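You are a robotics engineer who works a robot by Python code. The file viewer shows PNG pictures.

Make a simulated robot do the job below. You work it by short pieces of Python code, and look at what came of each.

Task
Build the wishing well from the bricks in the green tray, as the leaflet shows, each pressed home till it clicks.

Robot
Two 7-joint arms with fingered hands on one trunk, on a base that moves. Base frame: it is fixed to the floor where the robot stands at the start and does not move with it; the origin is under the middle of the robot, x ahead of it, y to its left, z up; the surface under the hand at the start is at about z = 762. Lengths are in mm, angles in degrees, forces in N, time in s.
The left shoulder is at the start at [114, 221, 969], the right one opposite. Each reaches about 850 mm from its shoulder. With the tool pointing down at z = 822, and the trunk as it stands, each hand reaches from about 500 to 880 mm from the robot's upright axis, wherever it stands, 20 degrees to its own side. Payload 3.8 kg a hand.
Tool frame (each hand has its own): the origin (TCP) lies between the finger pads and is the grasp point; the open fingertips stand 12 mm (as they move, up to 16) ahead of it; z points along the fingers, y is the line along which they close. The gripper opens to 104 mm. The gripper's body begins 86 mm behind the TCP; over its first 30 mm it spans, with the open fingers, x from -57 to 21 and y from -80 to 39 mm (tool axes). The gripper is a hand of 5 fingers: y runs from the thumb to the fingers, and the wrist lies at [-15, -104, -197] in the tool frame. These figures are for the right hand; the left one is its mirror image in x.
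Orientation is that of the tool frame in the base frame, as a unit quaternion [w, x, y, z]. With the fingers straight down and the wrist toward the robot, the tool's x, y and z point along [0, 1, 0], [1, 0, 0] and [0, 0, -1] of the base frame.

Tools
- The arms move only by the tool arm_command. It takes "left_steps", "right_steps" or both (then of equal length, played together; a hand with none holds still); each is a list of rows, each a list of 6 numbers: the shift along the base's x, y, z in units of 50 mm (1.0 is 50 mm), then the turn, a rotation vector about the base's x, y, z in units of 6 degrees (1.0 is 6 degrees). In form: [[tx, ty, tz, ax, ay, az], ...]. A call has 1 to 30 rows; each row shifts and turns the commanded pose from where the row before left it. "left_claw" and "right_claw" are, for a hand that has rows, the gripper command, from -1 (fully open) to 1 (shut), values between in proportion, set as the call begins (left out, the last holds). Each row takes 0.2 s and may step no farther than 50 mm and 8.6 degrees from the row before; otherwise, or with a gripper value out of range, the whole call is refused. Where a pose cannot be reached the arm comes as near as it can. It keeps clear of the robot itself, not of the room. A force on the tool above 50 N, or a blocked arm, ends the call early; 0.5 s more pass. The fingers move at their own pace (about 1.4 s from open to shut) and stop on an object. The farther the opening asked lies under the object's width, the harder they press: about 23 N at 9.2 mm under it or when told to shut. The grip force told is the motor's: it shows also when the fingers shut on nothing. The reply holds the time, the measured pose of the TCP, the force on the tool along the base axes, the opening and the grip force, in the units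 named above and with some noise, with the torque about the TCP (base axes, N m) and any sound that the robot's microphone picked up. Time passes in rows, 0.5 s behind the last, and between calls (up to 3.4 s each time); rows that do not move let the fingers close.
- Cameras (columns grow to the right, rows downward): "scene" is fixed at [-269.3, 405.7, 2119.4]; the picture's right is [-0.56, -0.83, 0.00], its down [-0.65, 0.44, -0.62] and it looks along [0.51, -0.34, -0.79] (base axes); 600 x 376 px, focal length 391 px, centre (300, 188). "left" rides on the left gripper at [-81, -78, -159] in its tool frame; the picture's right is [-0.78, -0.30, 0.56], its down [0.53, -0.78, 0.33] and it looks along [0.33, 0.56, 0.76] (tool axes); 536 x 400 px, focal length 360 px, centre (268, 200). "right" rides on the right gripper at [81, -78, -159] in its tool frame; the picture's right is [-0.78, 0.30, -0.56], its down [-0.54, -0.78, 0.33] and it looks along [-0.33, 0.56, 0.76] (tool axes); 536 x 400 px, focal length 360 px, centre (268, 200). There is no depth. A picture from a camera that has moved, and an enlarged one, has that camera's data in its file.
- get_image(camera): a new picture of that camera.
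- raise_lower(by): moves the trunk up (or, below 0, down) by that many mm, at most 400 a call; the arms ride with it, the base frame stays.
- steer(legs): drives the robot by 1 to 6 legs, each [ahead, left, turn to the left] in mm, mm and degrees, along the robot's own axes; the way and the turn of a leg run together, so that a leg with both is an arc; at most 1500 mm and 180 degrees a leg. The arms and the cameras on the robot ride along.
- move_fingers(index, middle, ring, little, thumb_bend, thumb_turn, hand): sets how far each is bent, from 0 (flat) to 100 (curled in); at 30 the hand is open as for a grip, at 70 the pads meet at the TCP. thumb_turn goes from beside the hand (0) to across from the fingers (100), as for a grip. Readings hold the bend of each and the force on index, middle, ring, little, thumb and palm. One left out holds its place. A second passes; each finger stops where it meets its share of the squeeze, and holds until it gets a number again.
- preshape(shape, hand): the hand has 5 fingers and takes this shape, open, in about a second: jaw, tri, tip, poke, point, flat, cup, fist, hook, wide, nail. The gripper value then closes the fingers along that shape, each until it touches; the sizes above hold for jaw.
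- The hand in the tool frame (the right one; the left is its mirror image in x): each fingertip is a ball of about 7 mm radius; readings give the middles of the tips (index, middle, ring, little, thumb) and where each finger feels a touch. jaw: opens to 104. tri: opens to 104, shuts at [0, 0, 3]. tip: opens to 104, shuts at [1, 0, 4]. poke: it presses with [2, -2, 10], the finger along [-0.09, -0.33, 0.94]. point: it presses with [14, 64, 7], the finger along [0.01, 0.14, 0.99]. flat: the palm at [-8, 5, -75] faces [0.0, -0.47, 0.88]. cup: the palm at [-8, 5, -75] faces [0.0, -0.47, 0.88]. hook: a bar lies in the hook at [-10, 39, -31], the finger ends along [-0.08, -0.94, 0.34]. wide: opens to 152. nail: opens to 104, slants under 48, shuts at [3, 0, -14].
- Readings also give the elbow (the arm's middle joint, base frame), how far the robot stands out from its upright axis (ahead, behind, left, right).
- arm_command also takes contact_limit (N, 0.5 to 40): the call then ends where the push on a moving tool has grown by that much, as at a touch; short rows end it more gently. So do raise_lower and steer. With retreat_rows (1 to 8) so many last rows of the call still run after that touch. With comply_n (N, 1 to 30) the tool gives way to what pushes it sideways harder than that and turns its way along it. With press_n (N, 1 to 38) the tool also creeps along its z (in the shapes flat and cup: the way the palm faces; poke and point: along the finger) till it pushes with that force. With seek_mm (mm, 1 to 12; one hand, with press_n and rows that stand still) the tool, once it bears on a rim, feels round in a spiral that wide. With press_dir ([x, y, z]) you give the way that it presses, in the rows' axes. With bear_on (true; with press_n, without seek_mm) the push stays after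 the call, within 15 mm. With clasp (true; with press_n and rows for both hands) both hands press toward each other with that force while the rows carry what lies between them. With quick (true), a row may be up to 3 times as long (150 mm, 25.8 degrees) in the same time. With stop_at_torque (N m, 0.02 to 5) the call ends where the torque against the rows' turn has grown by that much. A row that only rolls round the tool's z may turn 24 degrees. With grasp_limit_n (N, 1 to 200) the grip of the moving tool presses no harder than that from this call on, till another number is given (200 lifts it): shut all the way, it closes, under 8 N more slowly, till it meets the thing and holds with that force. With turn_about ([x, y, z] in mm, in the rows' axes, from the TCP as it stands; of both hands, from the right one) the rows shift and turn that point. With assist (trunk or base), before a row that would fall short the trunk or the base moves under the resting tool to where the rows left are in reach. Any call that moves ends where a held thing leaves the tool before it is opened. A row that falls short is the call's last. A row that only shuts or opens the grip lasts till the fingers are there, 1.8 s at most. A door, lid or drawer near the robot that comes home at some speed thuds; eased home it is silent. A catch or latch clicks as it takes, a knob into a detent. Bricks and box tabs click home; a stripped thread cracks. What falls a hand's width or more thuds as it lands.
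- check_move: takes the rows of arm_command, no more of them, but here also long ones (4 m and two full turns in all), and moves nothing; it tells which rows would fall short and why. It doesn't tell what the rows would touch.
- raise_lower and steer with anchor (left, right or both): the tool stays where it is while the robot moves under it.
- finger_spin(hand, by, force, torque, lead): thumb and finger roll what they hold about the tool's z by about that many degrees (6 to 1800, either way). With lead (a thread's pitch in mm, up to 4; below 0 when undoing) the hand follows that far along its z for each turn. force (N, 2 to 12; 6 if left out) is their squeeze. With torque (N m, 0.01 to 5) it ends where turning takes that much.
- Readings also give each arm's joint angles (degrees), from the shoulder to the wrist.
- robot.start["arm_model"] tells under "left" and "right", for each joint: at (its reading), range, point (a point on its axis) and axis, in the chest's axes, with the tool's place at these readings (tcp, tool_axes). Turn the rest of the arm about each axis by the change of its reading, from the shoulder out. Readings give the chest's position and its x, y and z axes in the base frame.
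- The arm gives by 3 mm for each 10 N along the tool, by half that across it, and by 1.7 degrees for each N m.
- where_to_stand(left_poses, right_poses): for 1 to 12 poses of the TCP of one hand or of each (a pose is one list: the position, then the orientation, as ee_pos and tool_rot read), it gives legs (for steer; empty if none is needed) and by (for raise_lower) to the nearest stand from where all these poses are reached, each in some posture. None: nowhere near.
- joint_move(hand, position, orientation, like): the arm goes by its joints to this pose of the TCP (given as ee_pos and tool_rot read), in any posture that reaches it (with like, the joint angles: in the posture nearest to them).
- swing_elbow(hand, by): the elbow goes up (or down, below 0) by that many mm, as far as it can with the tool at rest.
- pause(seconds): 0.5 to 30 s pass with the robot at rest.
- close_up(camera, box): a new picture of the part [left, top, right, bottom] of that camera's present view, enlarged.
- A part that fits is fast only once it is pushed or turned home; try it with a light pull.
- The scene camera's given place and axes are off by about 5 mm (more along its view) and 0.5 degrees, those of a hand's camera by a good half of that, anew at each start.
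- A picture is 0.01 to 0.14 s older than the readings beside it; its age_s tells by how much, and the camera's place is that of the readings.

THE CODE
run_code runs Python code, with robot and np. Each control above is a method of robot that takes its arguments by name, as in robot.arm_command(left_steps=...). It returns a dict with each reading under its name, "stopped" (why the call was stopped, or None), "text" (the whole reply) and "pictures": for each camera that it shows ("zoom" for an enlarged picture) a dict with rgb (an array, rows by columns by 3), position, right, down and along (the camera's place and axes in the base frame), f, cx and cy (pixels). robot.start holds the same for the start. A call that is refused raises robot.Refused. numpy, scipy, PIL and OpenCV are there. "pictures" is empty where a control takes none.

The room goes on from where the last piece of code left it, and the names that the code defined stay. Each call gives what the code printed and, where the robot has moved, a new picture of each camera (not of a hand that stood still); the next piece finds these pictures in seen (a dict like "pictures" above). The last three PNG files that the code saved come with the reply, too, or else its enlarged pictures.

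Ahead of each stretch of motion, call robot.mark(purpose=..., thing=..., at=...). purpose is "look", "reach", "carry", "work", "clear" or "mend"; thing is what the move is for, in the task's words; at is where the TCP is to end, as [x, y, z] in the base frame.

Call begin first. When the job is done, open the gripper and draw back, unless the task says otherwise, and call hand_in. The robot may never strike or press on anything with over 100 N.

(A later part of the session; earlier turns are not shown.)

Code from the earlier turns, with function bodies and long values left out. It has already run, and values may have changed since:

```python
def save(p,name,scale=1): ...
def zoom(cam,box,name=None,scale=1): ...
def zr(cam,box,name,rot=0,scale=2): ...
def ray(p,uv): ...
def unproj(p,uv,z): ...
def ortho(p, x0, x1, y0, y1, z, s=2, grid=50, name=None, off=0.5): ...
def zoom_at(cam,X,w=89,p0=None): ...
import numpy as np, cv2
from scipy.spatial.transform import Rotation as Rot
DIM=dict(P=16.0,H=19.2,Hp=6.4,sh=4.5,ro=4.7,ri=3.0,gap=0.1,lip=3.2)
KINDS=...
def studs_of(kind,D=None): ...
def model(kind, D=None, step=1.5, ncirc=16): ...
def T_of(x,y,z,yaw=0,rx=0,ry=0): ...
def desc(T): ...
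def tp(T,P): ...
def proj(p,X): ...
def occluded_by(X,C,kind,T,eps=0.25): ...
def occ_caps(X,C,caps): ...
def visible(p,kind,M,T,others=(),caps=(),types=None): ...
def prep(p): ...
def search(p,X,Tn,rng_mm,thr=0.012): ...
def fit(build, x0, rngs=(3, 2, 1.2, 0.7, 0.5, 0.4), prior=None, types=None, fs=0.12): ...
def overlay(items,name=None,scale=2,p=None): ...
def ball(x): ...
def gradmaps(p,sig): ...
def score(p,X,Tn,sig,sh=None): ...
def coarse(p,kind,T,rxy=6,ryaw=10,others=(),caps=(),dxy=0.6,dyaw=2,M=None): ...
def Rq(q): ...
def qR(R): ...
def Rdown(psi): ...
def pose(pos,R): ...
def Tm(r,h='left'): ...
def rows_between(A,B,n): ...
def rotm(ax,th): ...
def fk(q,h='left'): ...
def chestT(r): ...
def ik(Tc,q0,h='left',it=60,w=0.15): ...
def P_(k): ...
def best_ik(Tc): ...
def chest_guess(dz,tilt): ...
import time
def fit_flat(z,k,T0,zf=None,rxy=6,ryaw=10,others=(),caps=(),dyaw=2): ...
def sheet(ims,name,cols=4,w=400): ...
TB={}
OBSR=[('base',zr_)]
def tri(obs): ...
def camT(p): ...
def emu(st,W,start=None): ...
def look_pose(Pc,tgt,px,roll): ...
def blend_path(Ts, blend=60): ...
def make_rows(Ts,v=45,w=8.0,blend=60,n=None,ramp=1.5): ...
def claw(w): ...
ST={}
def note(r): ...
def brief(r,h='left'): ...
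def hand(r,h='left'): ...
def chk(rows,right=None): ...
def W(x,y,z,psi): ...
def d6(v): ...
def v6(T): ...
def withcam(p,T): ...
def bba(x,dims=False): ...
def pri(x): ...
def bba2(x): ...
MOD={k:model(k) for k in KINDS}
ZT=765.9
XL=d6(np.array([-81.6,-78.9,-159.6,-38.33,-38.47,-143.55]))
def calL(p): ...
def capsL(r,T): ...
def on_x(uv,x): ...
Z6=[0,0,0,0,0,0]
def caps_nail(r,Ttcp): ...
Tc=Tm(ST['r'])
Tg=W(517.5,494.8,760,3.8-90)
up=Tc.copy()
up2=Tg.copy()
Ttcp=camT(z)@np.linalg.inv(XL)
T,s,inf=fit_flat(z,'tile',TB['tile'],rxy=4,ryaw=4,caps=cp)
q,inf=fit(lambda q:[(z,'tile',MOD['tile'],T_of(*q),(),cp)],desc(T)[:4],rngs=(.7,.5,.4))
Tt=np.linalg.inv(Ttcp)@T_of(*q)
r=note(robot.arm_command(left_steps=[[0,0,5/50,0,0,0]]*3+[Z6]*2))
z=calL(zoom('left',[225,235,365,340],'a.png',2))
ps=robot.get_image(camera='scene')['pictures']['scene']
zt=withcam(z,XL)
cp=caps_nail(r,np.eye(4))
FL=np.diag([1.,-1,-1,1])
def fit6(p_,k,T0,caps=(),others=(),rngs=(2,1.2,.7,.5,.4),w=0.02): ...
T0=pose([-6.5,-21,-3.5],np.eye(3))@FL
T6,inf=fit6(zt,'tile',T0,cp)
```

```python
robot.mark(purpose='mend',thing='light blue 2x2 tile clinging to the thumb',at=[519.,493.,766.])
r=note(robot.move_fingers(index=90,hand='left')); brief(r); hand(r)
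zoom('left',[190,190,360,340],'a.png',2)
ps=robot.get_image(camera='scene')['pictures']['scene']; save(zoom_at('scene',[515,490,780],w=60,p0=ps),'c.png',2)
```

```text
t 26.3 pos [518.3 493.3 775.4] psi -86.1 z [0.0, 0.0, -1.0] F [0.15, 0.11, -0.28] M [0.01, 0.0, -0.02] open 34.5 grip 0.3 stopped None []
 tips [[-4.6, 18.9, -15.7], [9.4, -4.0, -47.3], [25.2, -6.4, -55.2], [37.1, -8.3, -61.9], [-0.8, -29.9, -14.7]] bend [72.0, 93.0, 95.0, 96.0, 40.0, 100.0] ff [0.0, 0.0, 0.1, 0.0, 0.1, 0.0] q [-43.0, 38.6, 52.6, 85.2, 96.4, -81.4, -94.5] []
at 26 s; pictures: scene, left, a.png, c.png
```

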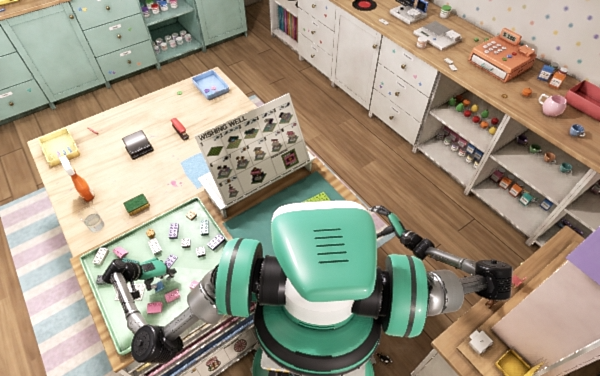

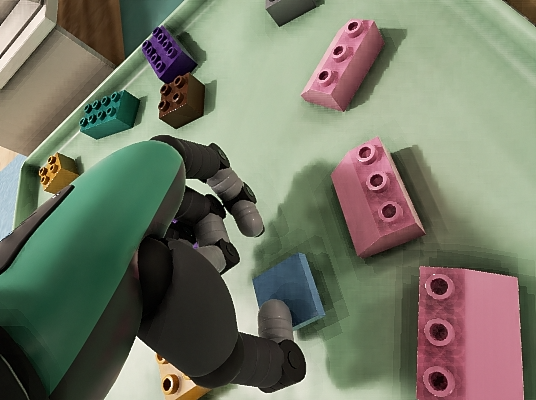

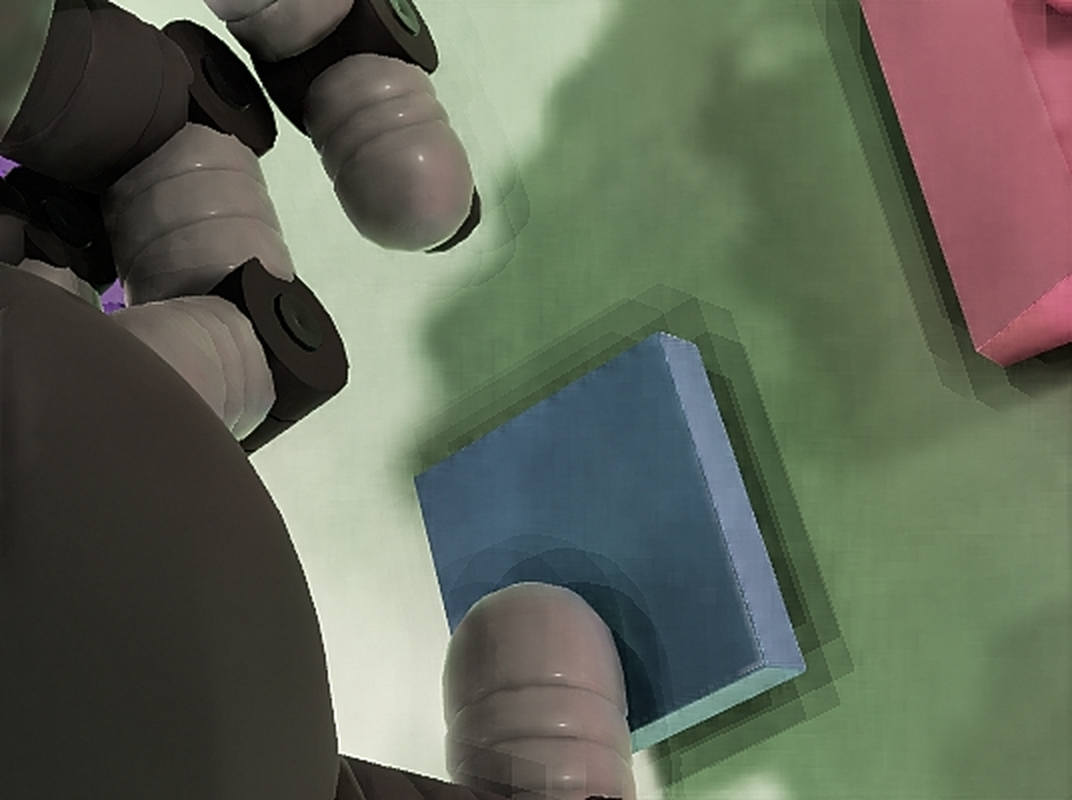

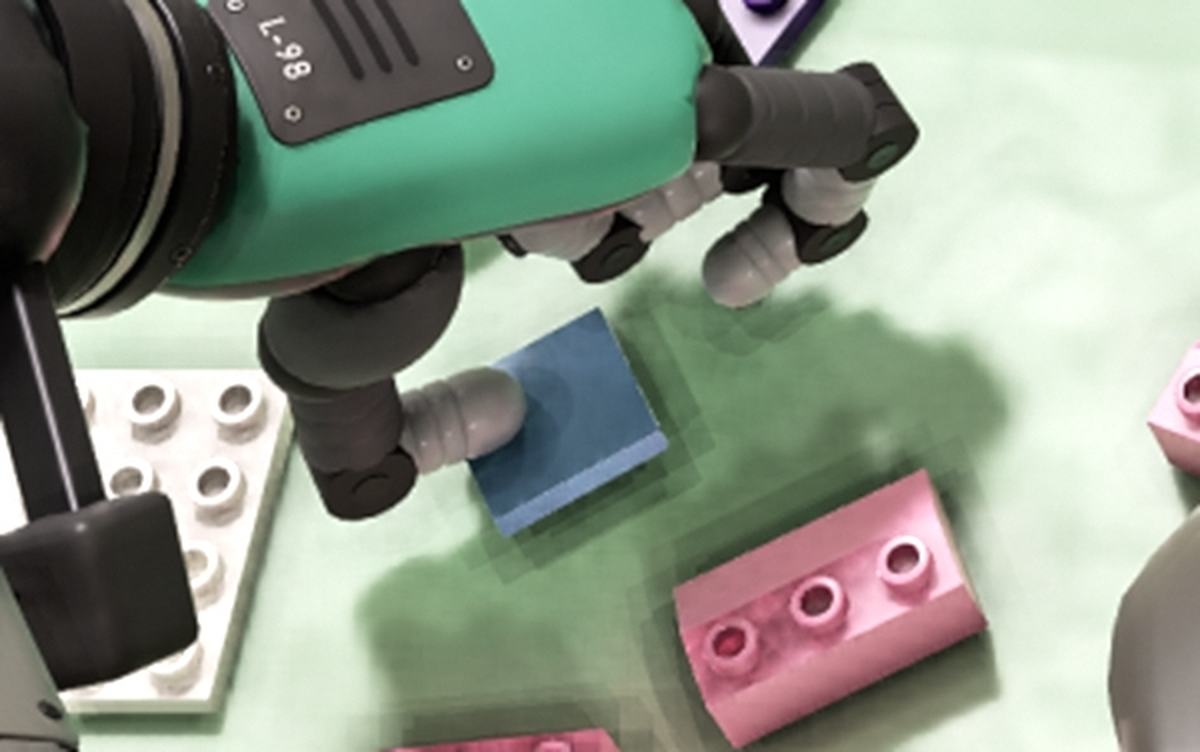

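```python
r=note(robot.pause(seconds=1.5)); brief(r); hand(r)
zoom('left',[190,190,360,340],'a.png',2)
ps=robot.get_image(camera='scene')['pictures']['scene']; save(zoom_at('scene',[515,490,780],w=60,p0=ps),'c.png',2)
```

```text
t 27.8 pos [518.3 493.3 775.4] psi -86.1 z [0.0, 0.0, -1.0] F [0.01, -0.11, 0.01] M [0.01, -0.06, 0.01] open 23.8 grip 0.2 stopped None []
 tips [[-5.1, 8.1, -23.7], [9.4, -4.0, -47.3], [25.2, -6.4, -55.2], [37.1, -8.3, -61.9], [-0.8, -29.9, -14.7]] bend [78.0, 93.0, 95.0, 96.0, 40.0, 100.0] ff [0.1, 0.1, 0.0, 0.1, 0.2, 0.0] q [-43.0, 38.6, 52.6, 85.2, 96.4, -81.4, -94.5] []
at 28 s; pictures: scene, left, a.png, c.png
```

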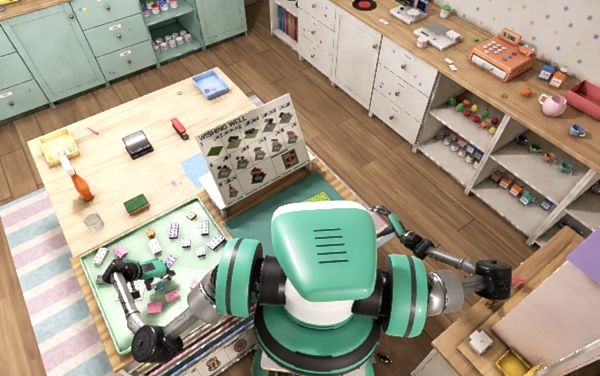

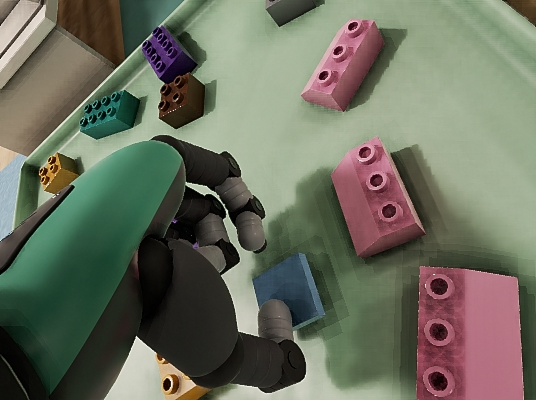

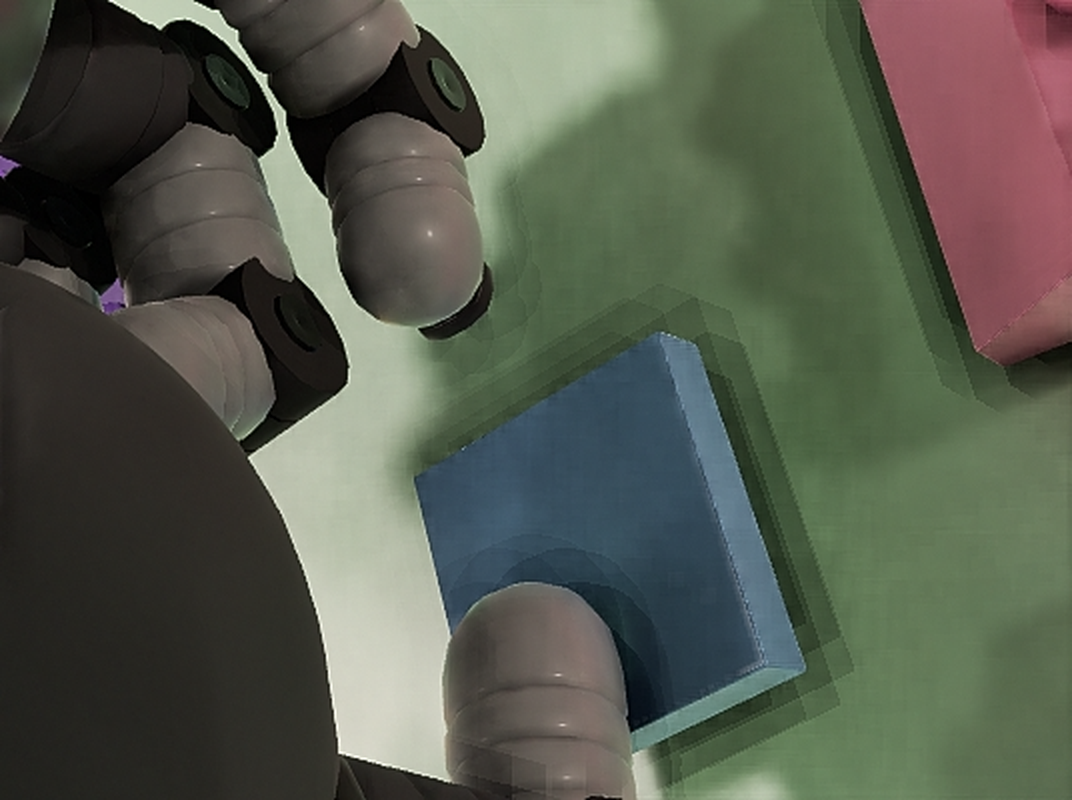

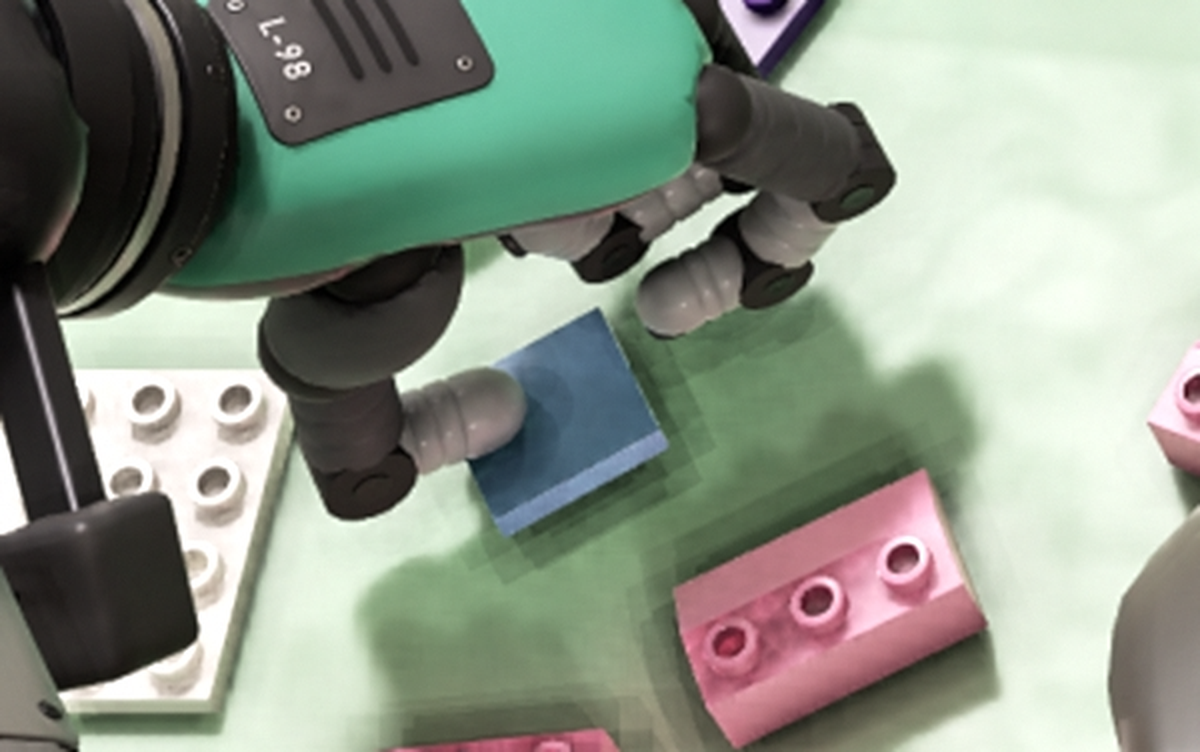

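```python
z=zoom('left',[235,240,340,340]); zt=withcam(z,XL)
cp=caps_nail(r,np.eye(4))[3:]
best=[]
for ry in (-20,-12,0,12,20):
  for rx in (-8,0,8):
    T0=pose([-6.5,-21,-3.5],Rot.from_rotvec(np.radians([rx,ry,0])).as_matrix())@FL
    T0,s=coarse(zt,'tile',T0,3,4,caps=cp)
    T6,inf=fit6(zt,'tile',T0,cp,rngs=(1.2,.7,.5,.4),w=0.005); best.append((inf['rms']*inf['nv']/inf['n'],T6,inf))
best.sort(key=lambda a:a[0])
for b_ in best[:4]: print(round(b_[0],3),b_[1][:3,3],v6(b_[1]@FL)[3:],b_[2]['sd'])
T6=best[0][1]; overlay([(zt,'tile',MOD['tile'],T6,(),cp)],'a.png')
print('thumb centre in tile frame',tp(np.linalg.inv(T6),np.array(r['left_fingertips'][4])))
```

```text
0.033 [ -5.74 -20.59  -2.45] [ 1.11 -6.08  3.32] [0.36 0.22 0.49 0.55 0.4  0.27]
0.033 [ -5.74 -20.59  -2.45] [ 1.11 -6.08  3.32] [0.34 0.31 0.45 0.55 0.41 0.27]
0.033 [ -5.74 -20.59  -2.45] [ 1.11 -6.08  3.32] [0.25 0.31 0.51 0.57 0.4  0.24]
0.034 [ -5.74 -20.59  -2.45] [ 1.11 -6.08  3.32] [0.43 0.22 0.44 0.54 0.4  0.29]
thumb centre in tile frame [ 3.07  9.78 12.49]
at 28 s; pictures: a.png
```

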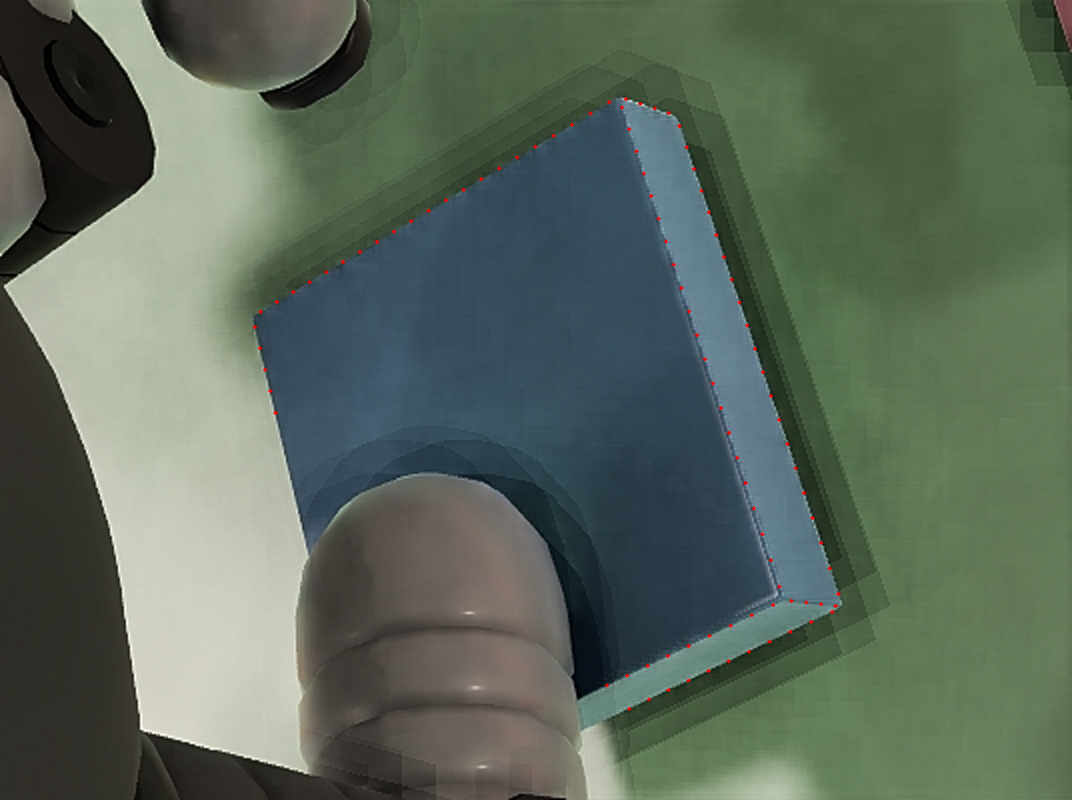

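```python
prk=robot.get_image(camera='right')['pictures']['right']
zR=zoom_at('right',[476,-172,770],w=160,p0=prk); OBSR.append(('base',zR))
Tp,s,inf=fit_flat(zR,'base',T_of(476,-172,764,-2.6),rxy=7,ryaw=2); Tp6,inf=fit6(zR,'base',Tp,rngs=(1,.7,.5,.4),w=0.005); print(desc(Tp),desc(Tp6),s,inf['rms'],inf['sd'])
overlay([(zR,'base',MOD['base'],Tp6,(),())],'a.png'); TpR=Tp6
G=T6.copy()
Tplate=T_of(475.5,-173,764,-2.6)
Ttile=Tplate@T_of(0,0,28,0)
cands=[Ttile@T_of(0,0,0,a)@np.linalg.inv(G) for a in (0,90,180,270)]
Th=min(cands,key=lambda T:abs(np.degrees(np.arctan2(T[1,1],T[0,1]))+90)); print(Th[:3,3],np.degrees(np.arctan2(Th[1,1],Th[0,1])),Th[:3,2])
Tc=Tm(ST['r']); w1=Tc.copy(); w1[2,3]=812; w2=Tc.copy(); w2[:3,3]=[510,170,812]
rows=make_rows([Tc,w1,w2,Th],v=36,blend=[20,200],ramp=2.5); print(len(rows),chk(rows))
robot.mark(purpose='carry',thing='light blue 2x2 tile',at=[float(v) for v in Th[:3,3]])
r=note(robot.arm_command(left_steps=rows)); brief(r); hand(r)
```

```text
[ 475.61 -173.9   764.     -2.59    0.      0.  ] [ 471.97 -174.46  765.88   -2.4     0.22   -0.05] 0.408 0.108 [0.12 0.04 0.06 0.02 0.02 0.02]
[ 481.7  -193.56  790.63] -89.342048522454 [ 0.11 -0.02 -0.99]
23 every row is in reach
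left fingertips at the last pose, as now bent (base frame): [[474.0, -201.0, 813.0], [486.0, -188.0, 838.0], [501.0, -185.0, 847.0], [511.0, -183.0, 855.0], [479.0, -163.0, 804.0]]
t 32.9 pos [ 482.7 -193.1  791.1] psi -89.5 z [0.106, -0.021, -0.994] F [0.4, -0.4, -0.4] M [0.0, -0.02, 0.01] open 12.3 grip 0.0 stopped None ["left joints allow a turn about the tool's z of: [60.0, -100.0]"]
 tips [[-3.7, -15.9, -37.4], [9.4, -4.0, -47.3], [25.2, -6.4, -55.2], [37.1, -8.3, -61.9], [-0.8, -29.9, -14.7]] bend [90.0, 93.0, 95.0, 96.0, 40.0, 100.0] ff [0.1, 0.0, 0.0, 0.0, 0.1, 0.1] q [40.9, 12.4, -38.4, 73.4, 37.3, -58.1, -21.1] []
at 33 s; pictures: scene, left, a.png
```

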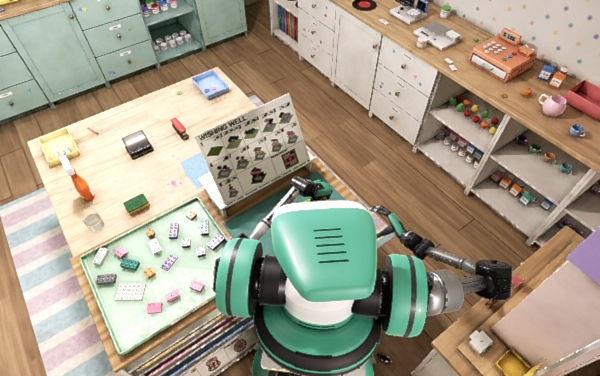

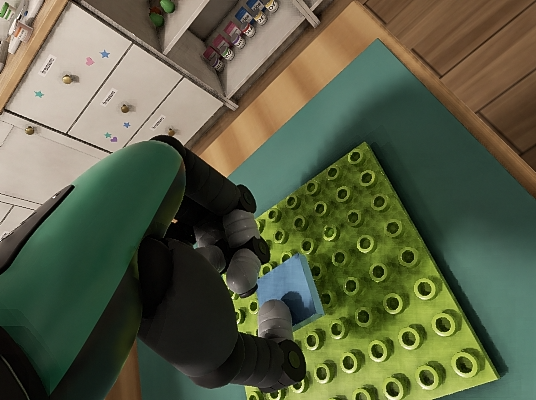

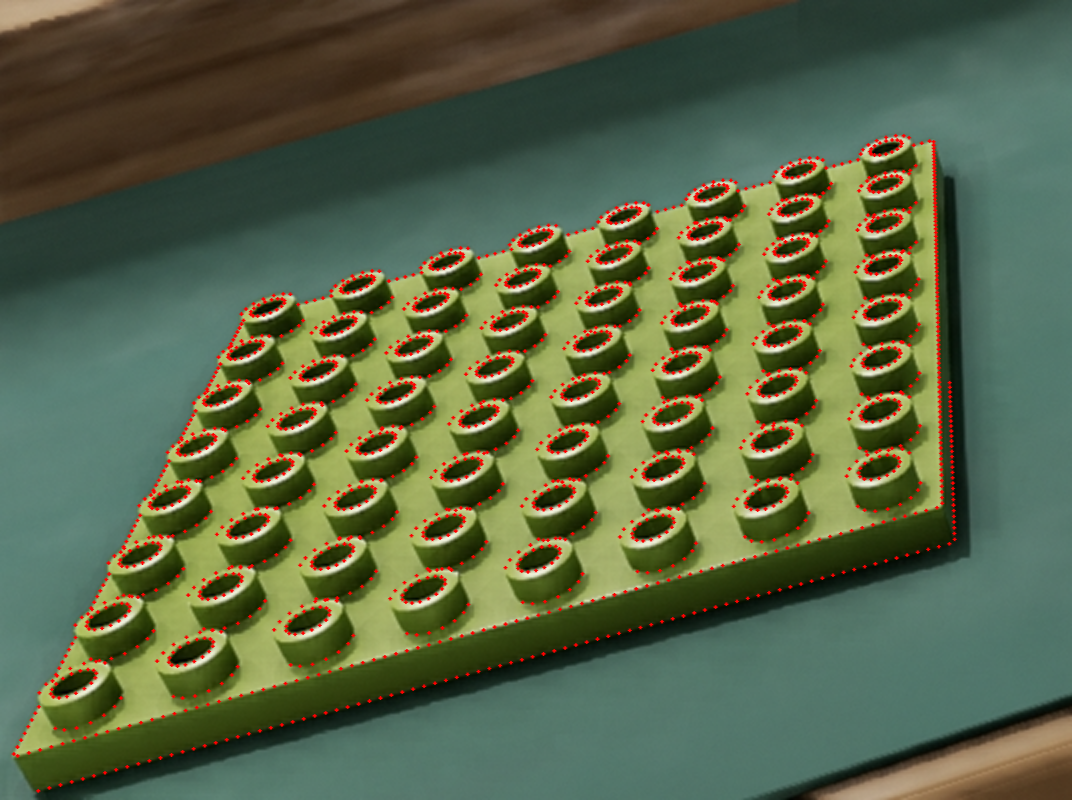

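```python
def caps_hand(r,Ttcp=np.eye(4)):
    t=np.array(r['left_fingertips']); th=t[4]
    c=[(th,th+[0,-24,-12],8.5,12.5),(th+[0,-24,-12],np.array([-8,-50,-62]),12.5,14),(np.array([-8,-50,-62]),np.array([-5,-30,-95]),19,22)]
    for i in t[:2]: c+=[(i,i+[0,8,14],8,11),(i+[0,8,14],i+[0,38,12],11,11),(i+[0,38,12],np.array([i[0],25,-80]),11,14)]
    return [(tp(Ttcp,a),tp(Ttcp,b),r0,r1) for a,b,r0,r1 in c]
cp=caps_hand(r)
zt=withcam(zoom('left',[235,240,340,340]),XL); zb=withcam(zoom('left',[220,135,510,400]),XL)
G,inf=fit6(zt,'tile',G,cp,rngs=(1.2,.7,.5,.4),w=0.005); print('tile in tool',G[:3,3],v6(G@FL)[3:],inf['rms'])
Ttcp=camT(calL(robot.get_image(camera='left')['pictures']['left']))@np.linalg.inv(XL); print(Ttcp[:3,3])
P0=np.linalg.inv(Ttcp)@T_of(474,-173,765,-2.5)
P0,s=coarse(zb,'base',P0,6,2,[('tile',G)],cp,dyaw=1); P,inf=fit6(zb,'base',P0,cp,[('tile',G)],rngs=(1.2,.7,.5,.4),w=0.005)
print('plate world',desc(Ttcp@P),s,inf['rms'],inf['sd']); print('tile in plate (left cam)',desc(np.linalg.inv(P)@G))
overlay([(zb,'base',MOD['base'],P,[('tile',G)],cp),(zb,'tile',MOD['tile'],G,(),cp)],'a.png')
prk=robot.get_image(camera='right')['pictures']['right']
Tt=TpR@np.linalg.inv(P)@G
zR2=zoom_at('right',Tt[:3,3],w=89,p0=prk)
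overlay([(zR2,'tile',MOD['tile'],Tt,(),())],'b.png')
Tt2,inf=fit6(zR2,'tile',Tt,rngs=(1.2,.7,.5,.4),w=0.1); print('tile in plate (right cam)',desc(np.linalg.inv(TpR)@Tt2),inf['rms'],inf['sd'])
save(prk,'c.png',2)
```

```text
tile in tool [ -5.39 -20.7   -0.91] [ 5.29 -8.41  1.9 ] 0.038
[ 483.21 -194.72  790.98]
plate world [ 476.04 -178.2   764.46   -1.95    1.4    -0.01] 0.315 0.13 [0.06 0.07 0.14 0.09 0.1  0.03]
tile in plate (left cam) [ 1.38  4.84 26.33  0.77  2.75  2.37]
tile in plate (right cam) [ 3.    5.99 25.45  2.91  4.    3.83] 0.092 [1.84 0.53 0.73 0.55 0.47 0.48]
at 33 s; pictures: a.png, b.png, c.png
```

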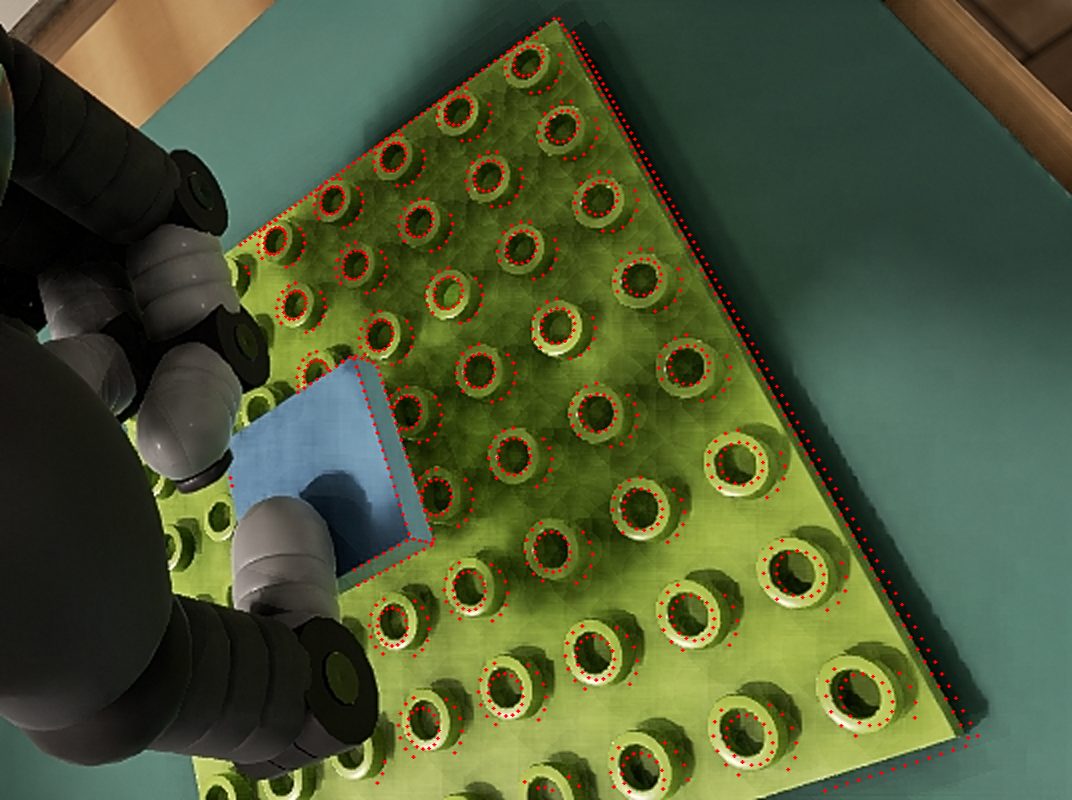

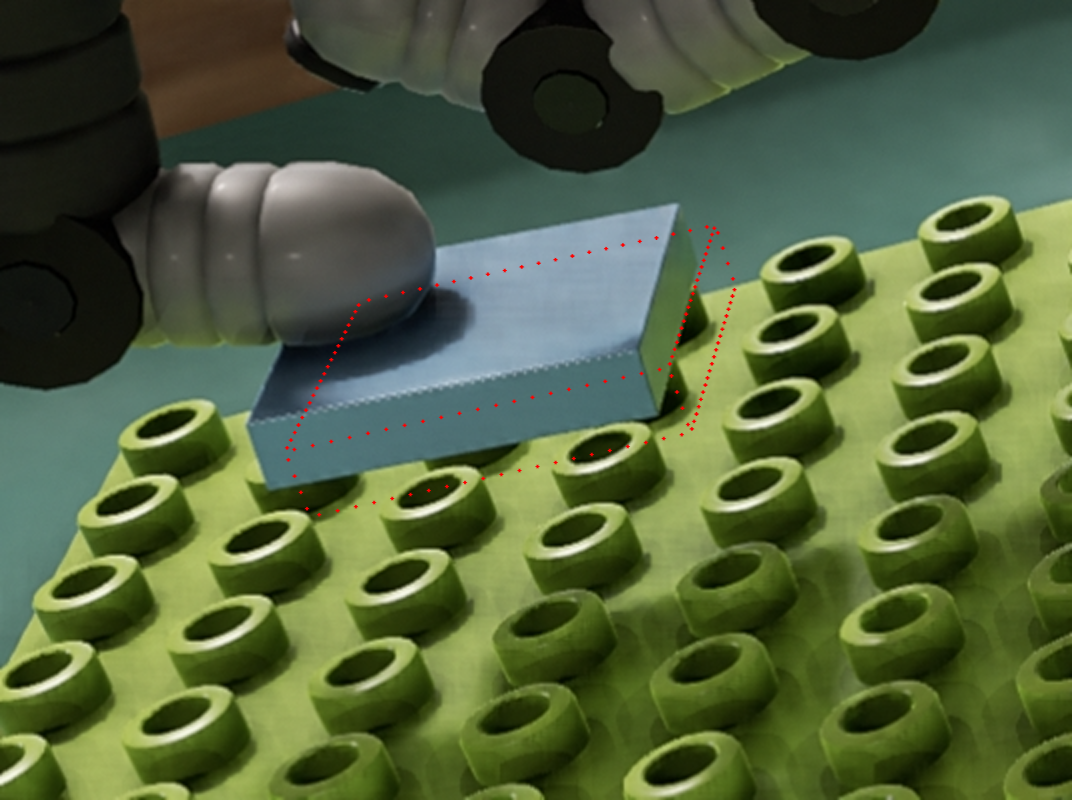

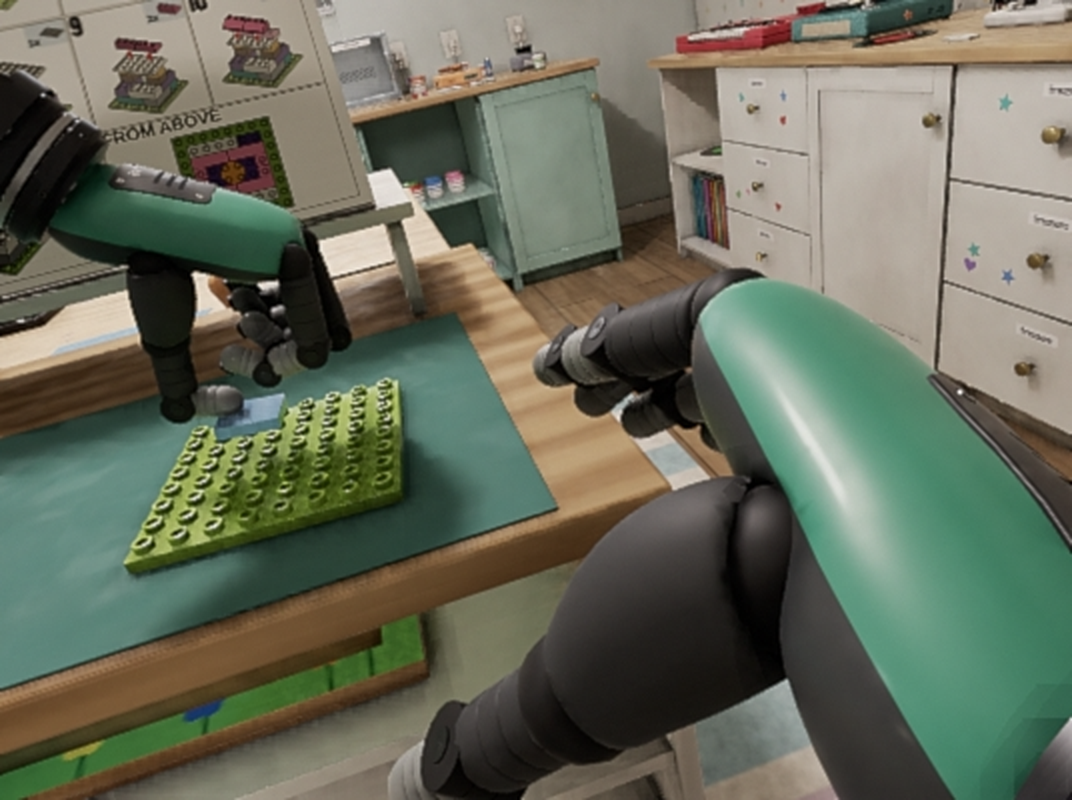

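```python
lib5=r'''
def fit_parts(pics,parts,T0,rngs=(1,.7,.5,.4),dof='6',w=0.005,others=(),fs=0.12):
    # parts: list of (kind,T in group frame); pics: list of (pic,caps)
    def mk(q):
        if dof=='6': return T0@d6(q)
        return T0@T_of(*q)
    def b(q):
        T=mk(q); Ts=[(k,T@A) for k,A in parts]
        return [(p_,k,MOD[k],A,[o for j,o in enumerate(Ts) if j!=i]+list(others),cp) for p_,cp in pics for i,(k,A) in enumerate(Ts)]
    q,inf=fit(b,np.zeros(6 if dof=='6' else 4),rngs=rngs,prior=lambda q:q*w,fs=fs)
    inf['items']=b(q); return mk(q),inf
def coarse_parts(p,parts,T,rxy=4,ryaw=1,rz=4,caps=(),others=(),dxy=0.5,dyaw=0.5,dz=1.0):
    Ts=[(k,T@A) for k,A in parts]; X=[];Tn=[]
    for i,(k,A) in enumerate(parts):
        M=MOD[k]; v=visible(p,k,M,Ts[i][1],[o for j,o in enumerate(Ts) if j!=i]+list(others),caps)
        X.append(tp(A,M[v,:3])); Tn.append(M[v,3:6]@A[:3,:3].T)
    X=np.vstack(X);Tn=np.vstack(Tn); j=np.random.RandomState(0).permutation(len(X))[:500]; X=X[j];Tn=Tn[j]
    c=tp(T,X.mean(0)); sc=p['f']/((c-p['position'])@p['along']); sig=round(max(0.8,0.25*sc),1)
    dv=(c-p['position']); dv/=np.linalg.norm(dv)
    g=np.arange(-rxy,rxy+1e-6,dxy); sh0=np.array([[a,b,0] for a in g for b in g])@T[:3,:3].T; best=(-9,None)
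    for dd in np.arange(-rz,rz+1e-6,dz):
        sh=sh0+dv*dd
        for a in np.arange(-ryaw,ryaw+1e-6,dyaw):
            T2=T@T_of(0,0,0,a); s=score(p,tp(T2,X),Tn@T2[:3,:3].T,sig,sh); j=s.argmax()
            if s[j]>best[0]: T3=T2.copy(); T3[:3,3]+=sh[j]; best=(s[j],T3)
    return best[1],round(float(best[0]),3)
'''
exec(lib5); open('l5.py','w').write(lib5)
BUILD=[('base',np.eye(4))]
t0=time.time()
P0=np.linalg.inv(Ttcp)@T_of(475,-177,764,-2.3)
P0,s=coarse_parts(zb,BUILD,P0,4,1,6,cp,[('tile',G)],dz=1.5); P,inf=fit_parts([(zb,cp)],BUILD,P0,others=[('tile',G)])
print('plate world',desc(Ttcp@P0),desc(Ttcp@P),s,inf['rms'],inf['sd'],time.time()-t0); print('tile in plate (left cam)',desc(np.linalg.inv(P)@G))
overlay(inf['items'],'a.png')
P0,s=coarse_parts(zR,BUILD,TpR,3,1,6,dz=1.5); TpR2,inf=fit_parts([(zR,())],BUILD,P0); print('plate right',desc(P0),desc(TpR2),s,inf['rms'])
overlay(inf['items'],'b.png')
```

```text
plate world [ 477.39 -179.64  761.37   -2.3     0.      0.  ] [ 477.51 -180.05  761.04   -2.4     0.1     0.01] 0.495 0.071 [0.03 0.03 0.07 0.05 0.06 0.02] 0.7739529609680176
tile in plate (left cam) [-0.19  6.04 29.85  1.25  4.03  2.43]
plate right [ 471.97 -174.46  765.88   -2.4     0.22   -0.05] [ 471.97 -174.46  765.88   -2.4     0.22   -0.05] 0.529 0.108
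at 33 s; pictures: a.png, b.png
```

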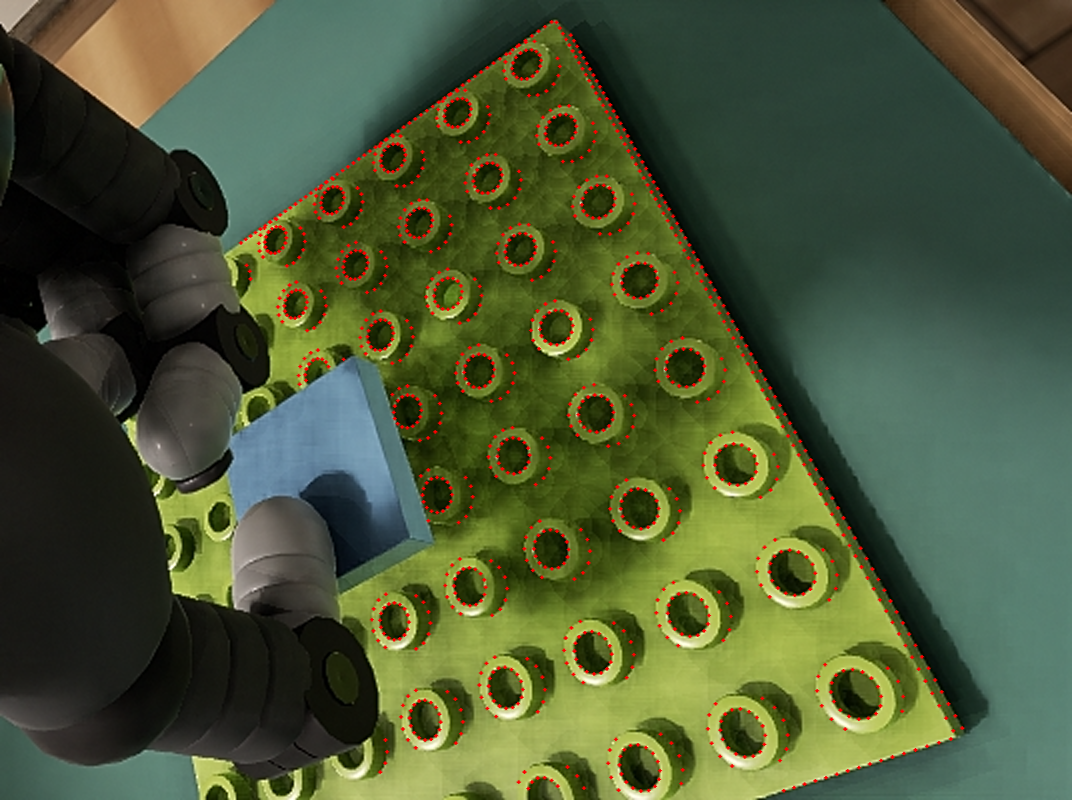

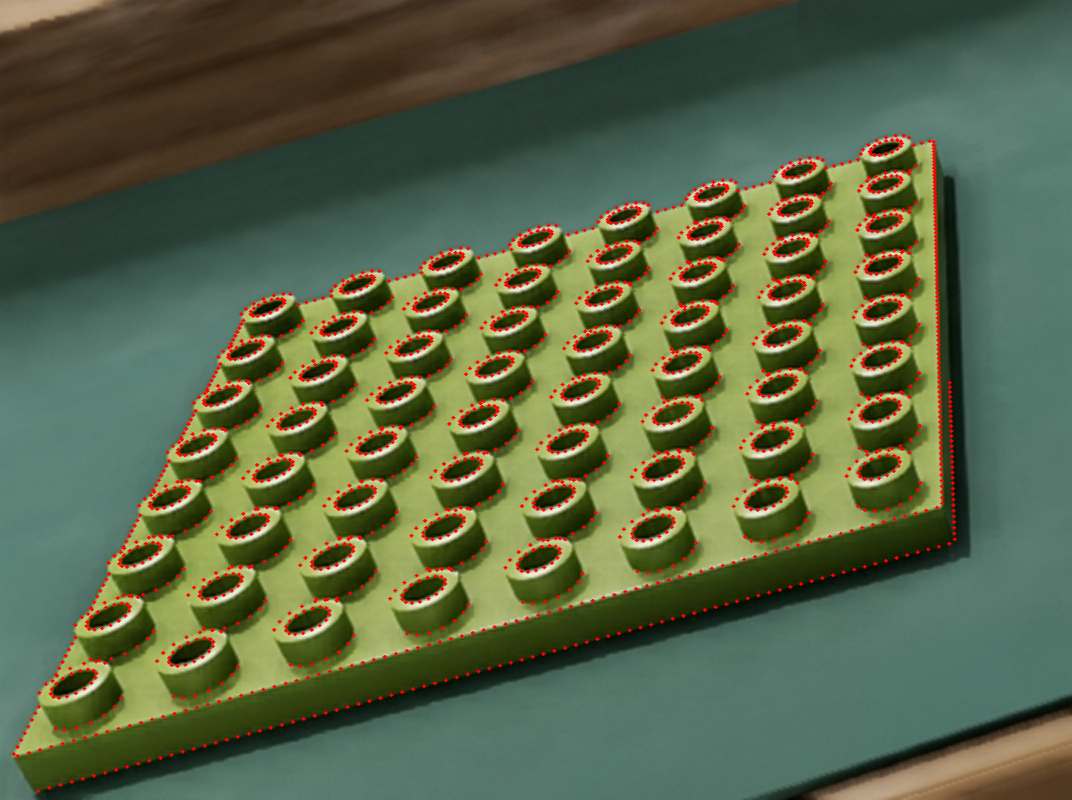

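```python
def tf_caps(T,cp): return [(tp(T,a),tp(T,b),r0,r1) for a,b,r0,r1 in cp]
CR=np.linalg.inv(TpR)@camT(zR)   # right camera in the plate frame
Pi=np.linalg.inv(P); cpP=tf_caps(Pi,cp)
zl=withcam(zt,Pi@XL); zr2=withcam(zR2,CR)
Tt=Pi@G
Tt0,s=coarse_parts(zr2,[('tile',np.eye(4))],Tt,2,1,0,cpP); print(desc(Tt0),s)
Tt,inf=fit_parts([(zl,cpP),(zr2,cpP)],[('tile',np.eye(4))],Tt,rngs=(1.5,1,.7,.5,.4)); print(desc(Tt),inf['rms'],inf['sd'])
sheet([overlay(inf['items'],p=zl),overlay(inf['items'],p=zr2)],'a.png',2,800)
G2=P@Tt; print(G2[:3,3],v6(G2@FL)[3:])
```

```text
[ 0.29  7.05 29.9   1.75  4.03  2.43] 0.668
[-0.25  6.26 30.47  1.39  4.32  0.58] 0.083 [0.07 0.06 0.09 0.26 0.39 0.24]
[ -5.37 -20.92  -1.54] [ 5.52 -6.55  1.8 ]
at 33 s; pictures: a.png
```

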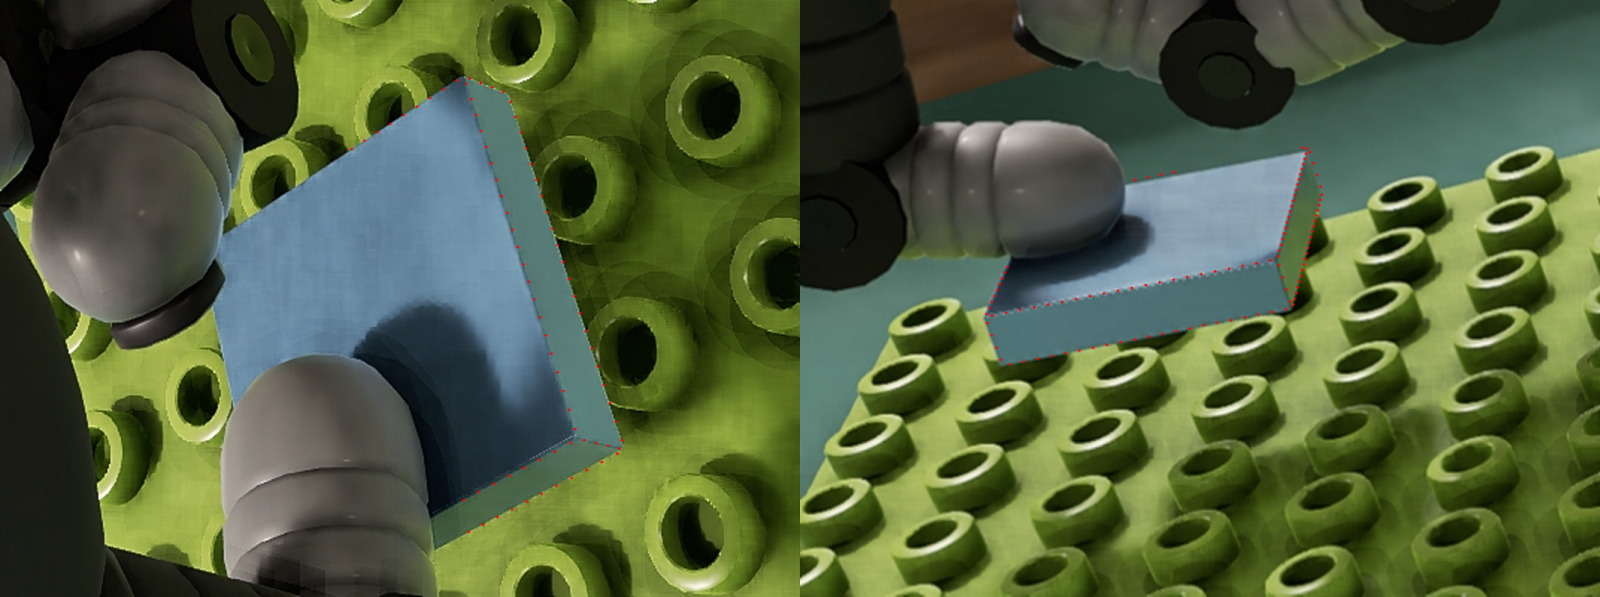

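```python
PW=T_of(477.5,-179.3,761.5,-2.4)
def Tcam(): return camT(calL(robot.get_image(camera='left')['pictures']['left']))@np.linalg.inv(XL)
def rows_to(Tt,Tdes,Ttcp,P,v=10,**k):
    Pw=Ttcp@P; Tn=Pw@Tdes@np.linalg.inv(Tt)@np.linalg.inv(Pw)@Ttcp
    return make_rows([Ttcp,Tn],v=v,**k),Tn
def measure(kind,Tt0,capf=None,boxL=None,show='a.png',search=2.5,verbose=True,wR=150,rz=2):
    # returns piece in plate frame (stereo), plate in tool frame, tcp
    global CR,PW
    r=ST['r']; cp=(capf or caps_hand)(r); Ttcp=Tcam(); pL=withcam(robot.get_image(camera='left')['pictures']['left'],XL)
    P0=np.linalg.inv(Ttcp)@PW
    oth=[(kind,P0@Tt0)] if kind else []
    c=np.array([[a,b,h] for a in(-66,66) for b in(-66,66) for h in (0,)]+[[a,b,max(A[2,3] for k,A in BUILD)+24] for a in(-48,48) for b in(-48,48)])
    uv=proj(pL,tp(P0,c)); l,t=np.clip(uv.min(0),[150,0],[536,400]); rr,bb=np.clip(uv.max(0),0,[536,400])
    zb=withcam(zoom('left',boxL or [l,t,rr,bb]),XL)
    P0,s=coarse_parts(zb,BUILD,P0,search,0.5,3,cp,oth); P,inf=fit_parts([(zb,cp)],BUILD,P0,others=oth); ims=[overlay(inf['items'],scale=1.5)]
    Pi=np.linalg.inv(P); cpP=tf_caps(Pi,cp); PWn=Ttcp@P
    if verbose: print('plate world',desc(PWn),s,inf['rms'],inf['n'])
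    PW=T_of(*desc(PWn)[:4])
    pR=withcam(robot.get_image(camera='right')['pictures']['right'],CR); oth=[(kind,Tt0)] if kind else []
    zq=withcam(zoom_at('right',[0,0,5+max(A[2,3] for k,A in BUILD)*0.5],w=wR,p0=pR),CR)
    E0,s=coarse_parts(zq,BUILD,np.eye(4),2,0.5,1,cpP,oth); E,inf=fit_parts([(zq,cpP)],BUILD,E0,others=oth,w=0.02); ims.append(overlay(inf['items'],scale=1.5))
    if verbose: print('right cam change',v6(E),s,inf['rms'],inf['n'])
    CR=np.linalg.inv(E)@CR; pR=withcam(pR,CR); Tt=None
    if kind:
        n,m=KINDS[kind][:2]; ctr=tp(Tt0,[0,0,DIM[KINDS[kind][2]]*0.6]); pLp=withcam(pL,Pi@XL)
        zl=withcam(zoom_at('left',ctr,w=int(np.clip(np.hypot(n,m)*16*2.3+20,110,300)),p0=pLp),Pi@XL); zr2=withcam(zoom_at('right',ctr,w=int(max(89,n*20)),p0=pR),CR)
        me=[(kind,np.eye(4))]
        T0,s=coarse_parts(zl,me,Tt0,search,3,rz,cpP,BUILD,dyaw=1)
        TL_,i1=fit_parts([(zl,cpP)],me,T0,others=BUILD,rngs=(1.2,1,.7,.5,.4))
        Tt,inf=fit_parts([(zl,cpP),(zr2,cpP)],me,TL_,others=BUILD,rngs=(1.5,1,.7,.5,.4))
        if verbose: print('piece left only',desc(TL_),s,i1['rms'],'| stereo',desc(Tt),inf['rms'],inf['sd'])
        ims+=[overlay(inf['items'],p=zl,scale=1.5),overlay(inf['items'],p=zr2,scale=1.5)]
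    if show: sheet(ims,show,2,804)
    ST.update(Tt=Tt,P=P,Ttcp=Ttcp)
    return Tt,P,Ttcp
Tdes=T_of(0,0,13,0,2,0.3)
rows,Tn=rows_to(T_of(-0.2,6.3,30.3,1.3,4.2,1.2),Tdes,Ttcp,P,v=8)
robot.mark(purpose='carry',thing='light blue 2x2 tile',at=[float(v) for v in Tn[:3,3]])
r=note(robot.arm_command(left_steps=rows,contact_limit=4)); brief(r)
Tt,P,Ttcp=measure('tile',Tdes)
```

```text
t 34.4 pos [ 481.9 -200.2  773.5] psi -90.6 z [0.118, -0.062, -0.991] F [0.5, -0.4, -0.5] M [0.0, 0.02, -0.03] open 12.3 grip 0.1 stopped None ["left joints allow a turn about the tool's z of: [50.0, -90.0]"]
plate world [ 476.93 -178.24  761.7    -2.47    0.01    0.12] 0.546 0.069 1042
right cam change [ 0.19 -0.05  0.09 -0.    0.    0.  ] 0.53 0.095 1616
piece left only [-0.87 -0.5  11.64  0.51  2.68  0.93] 0.699 0.043 | stereo [-0.66 -0.63 11.44  0.43  2.51  0.31] 0.061 [0.07 0.05 0.07 0.25 0.25 0.19]
at 34 s; pictures: scene, left, a.png
```

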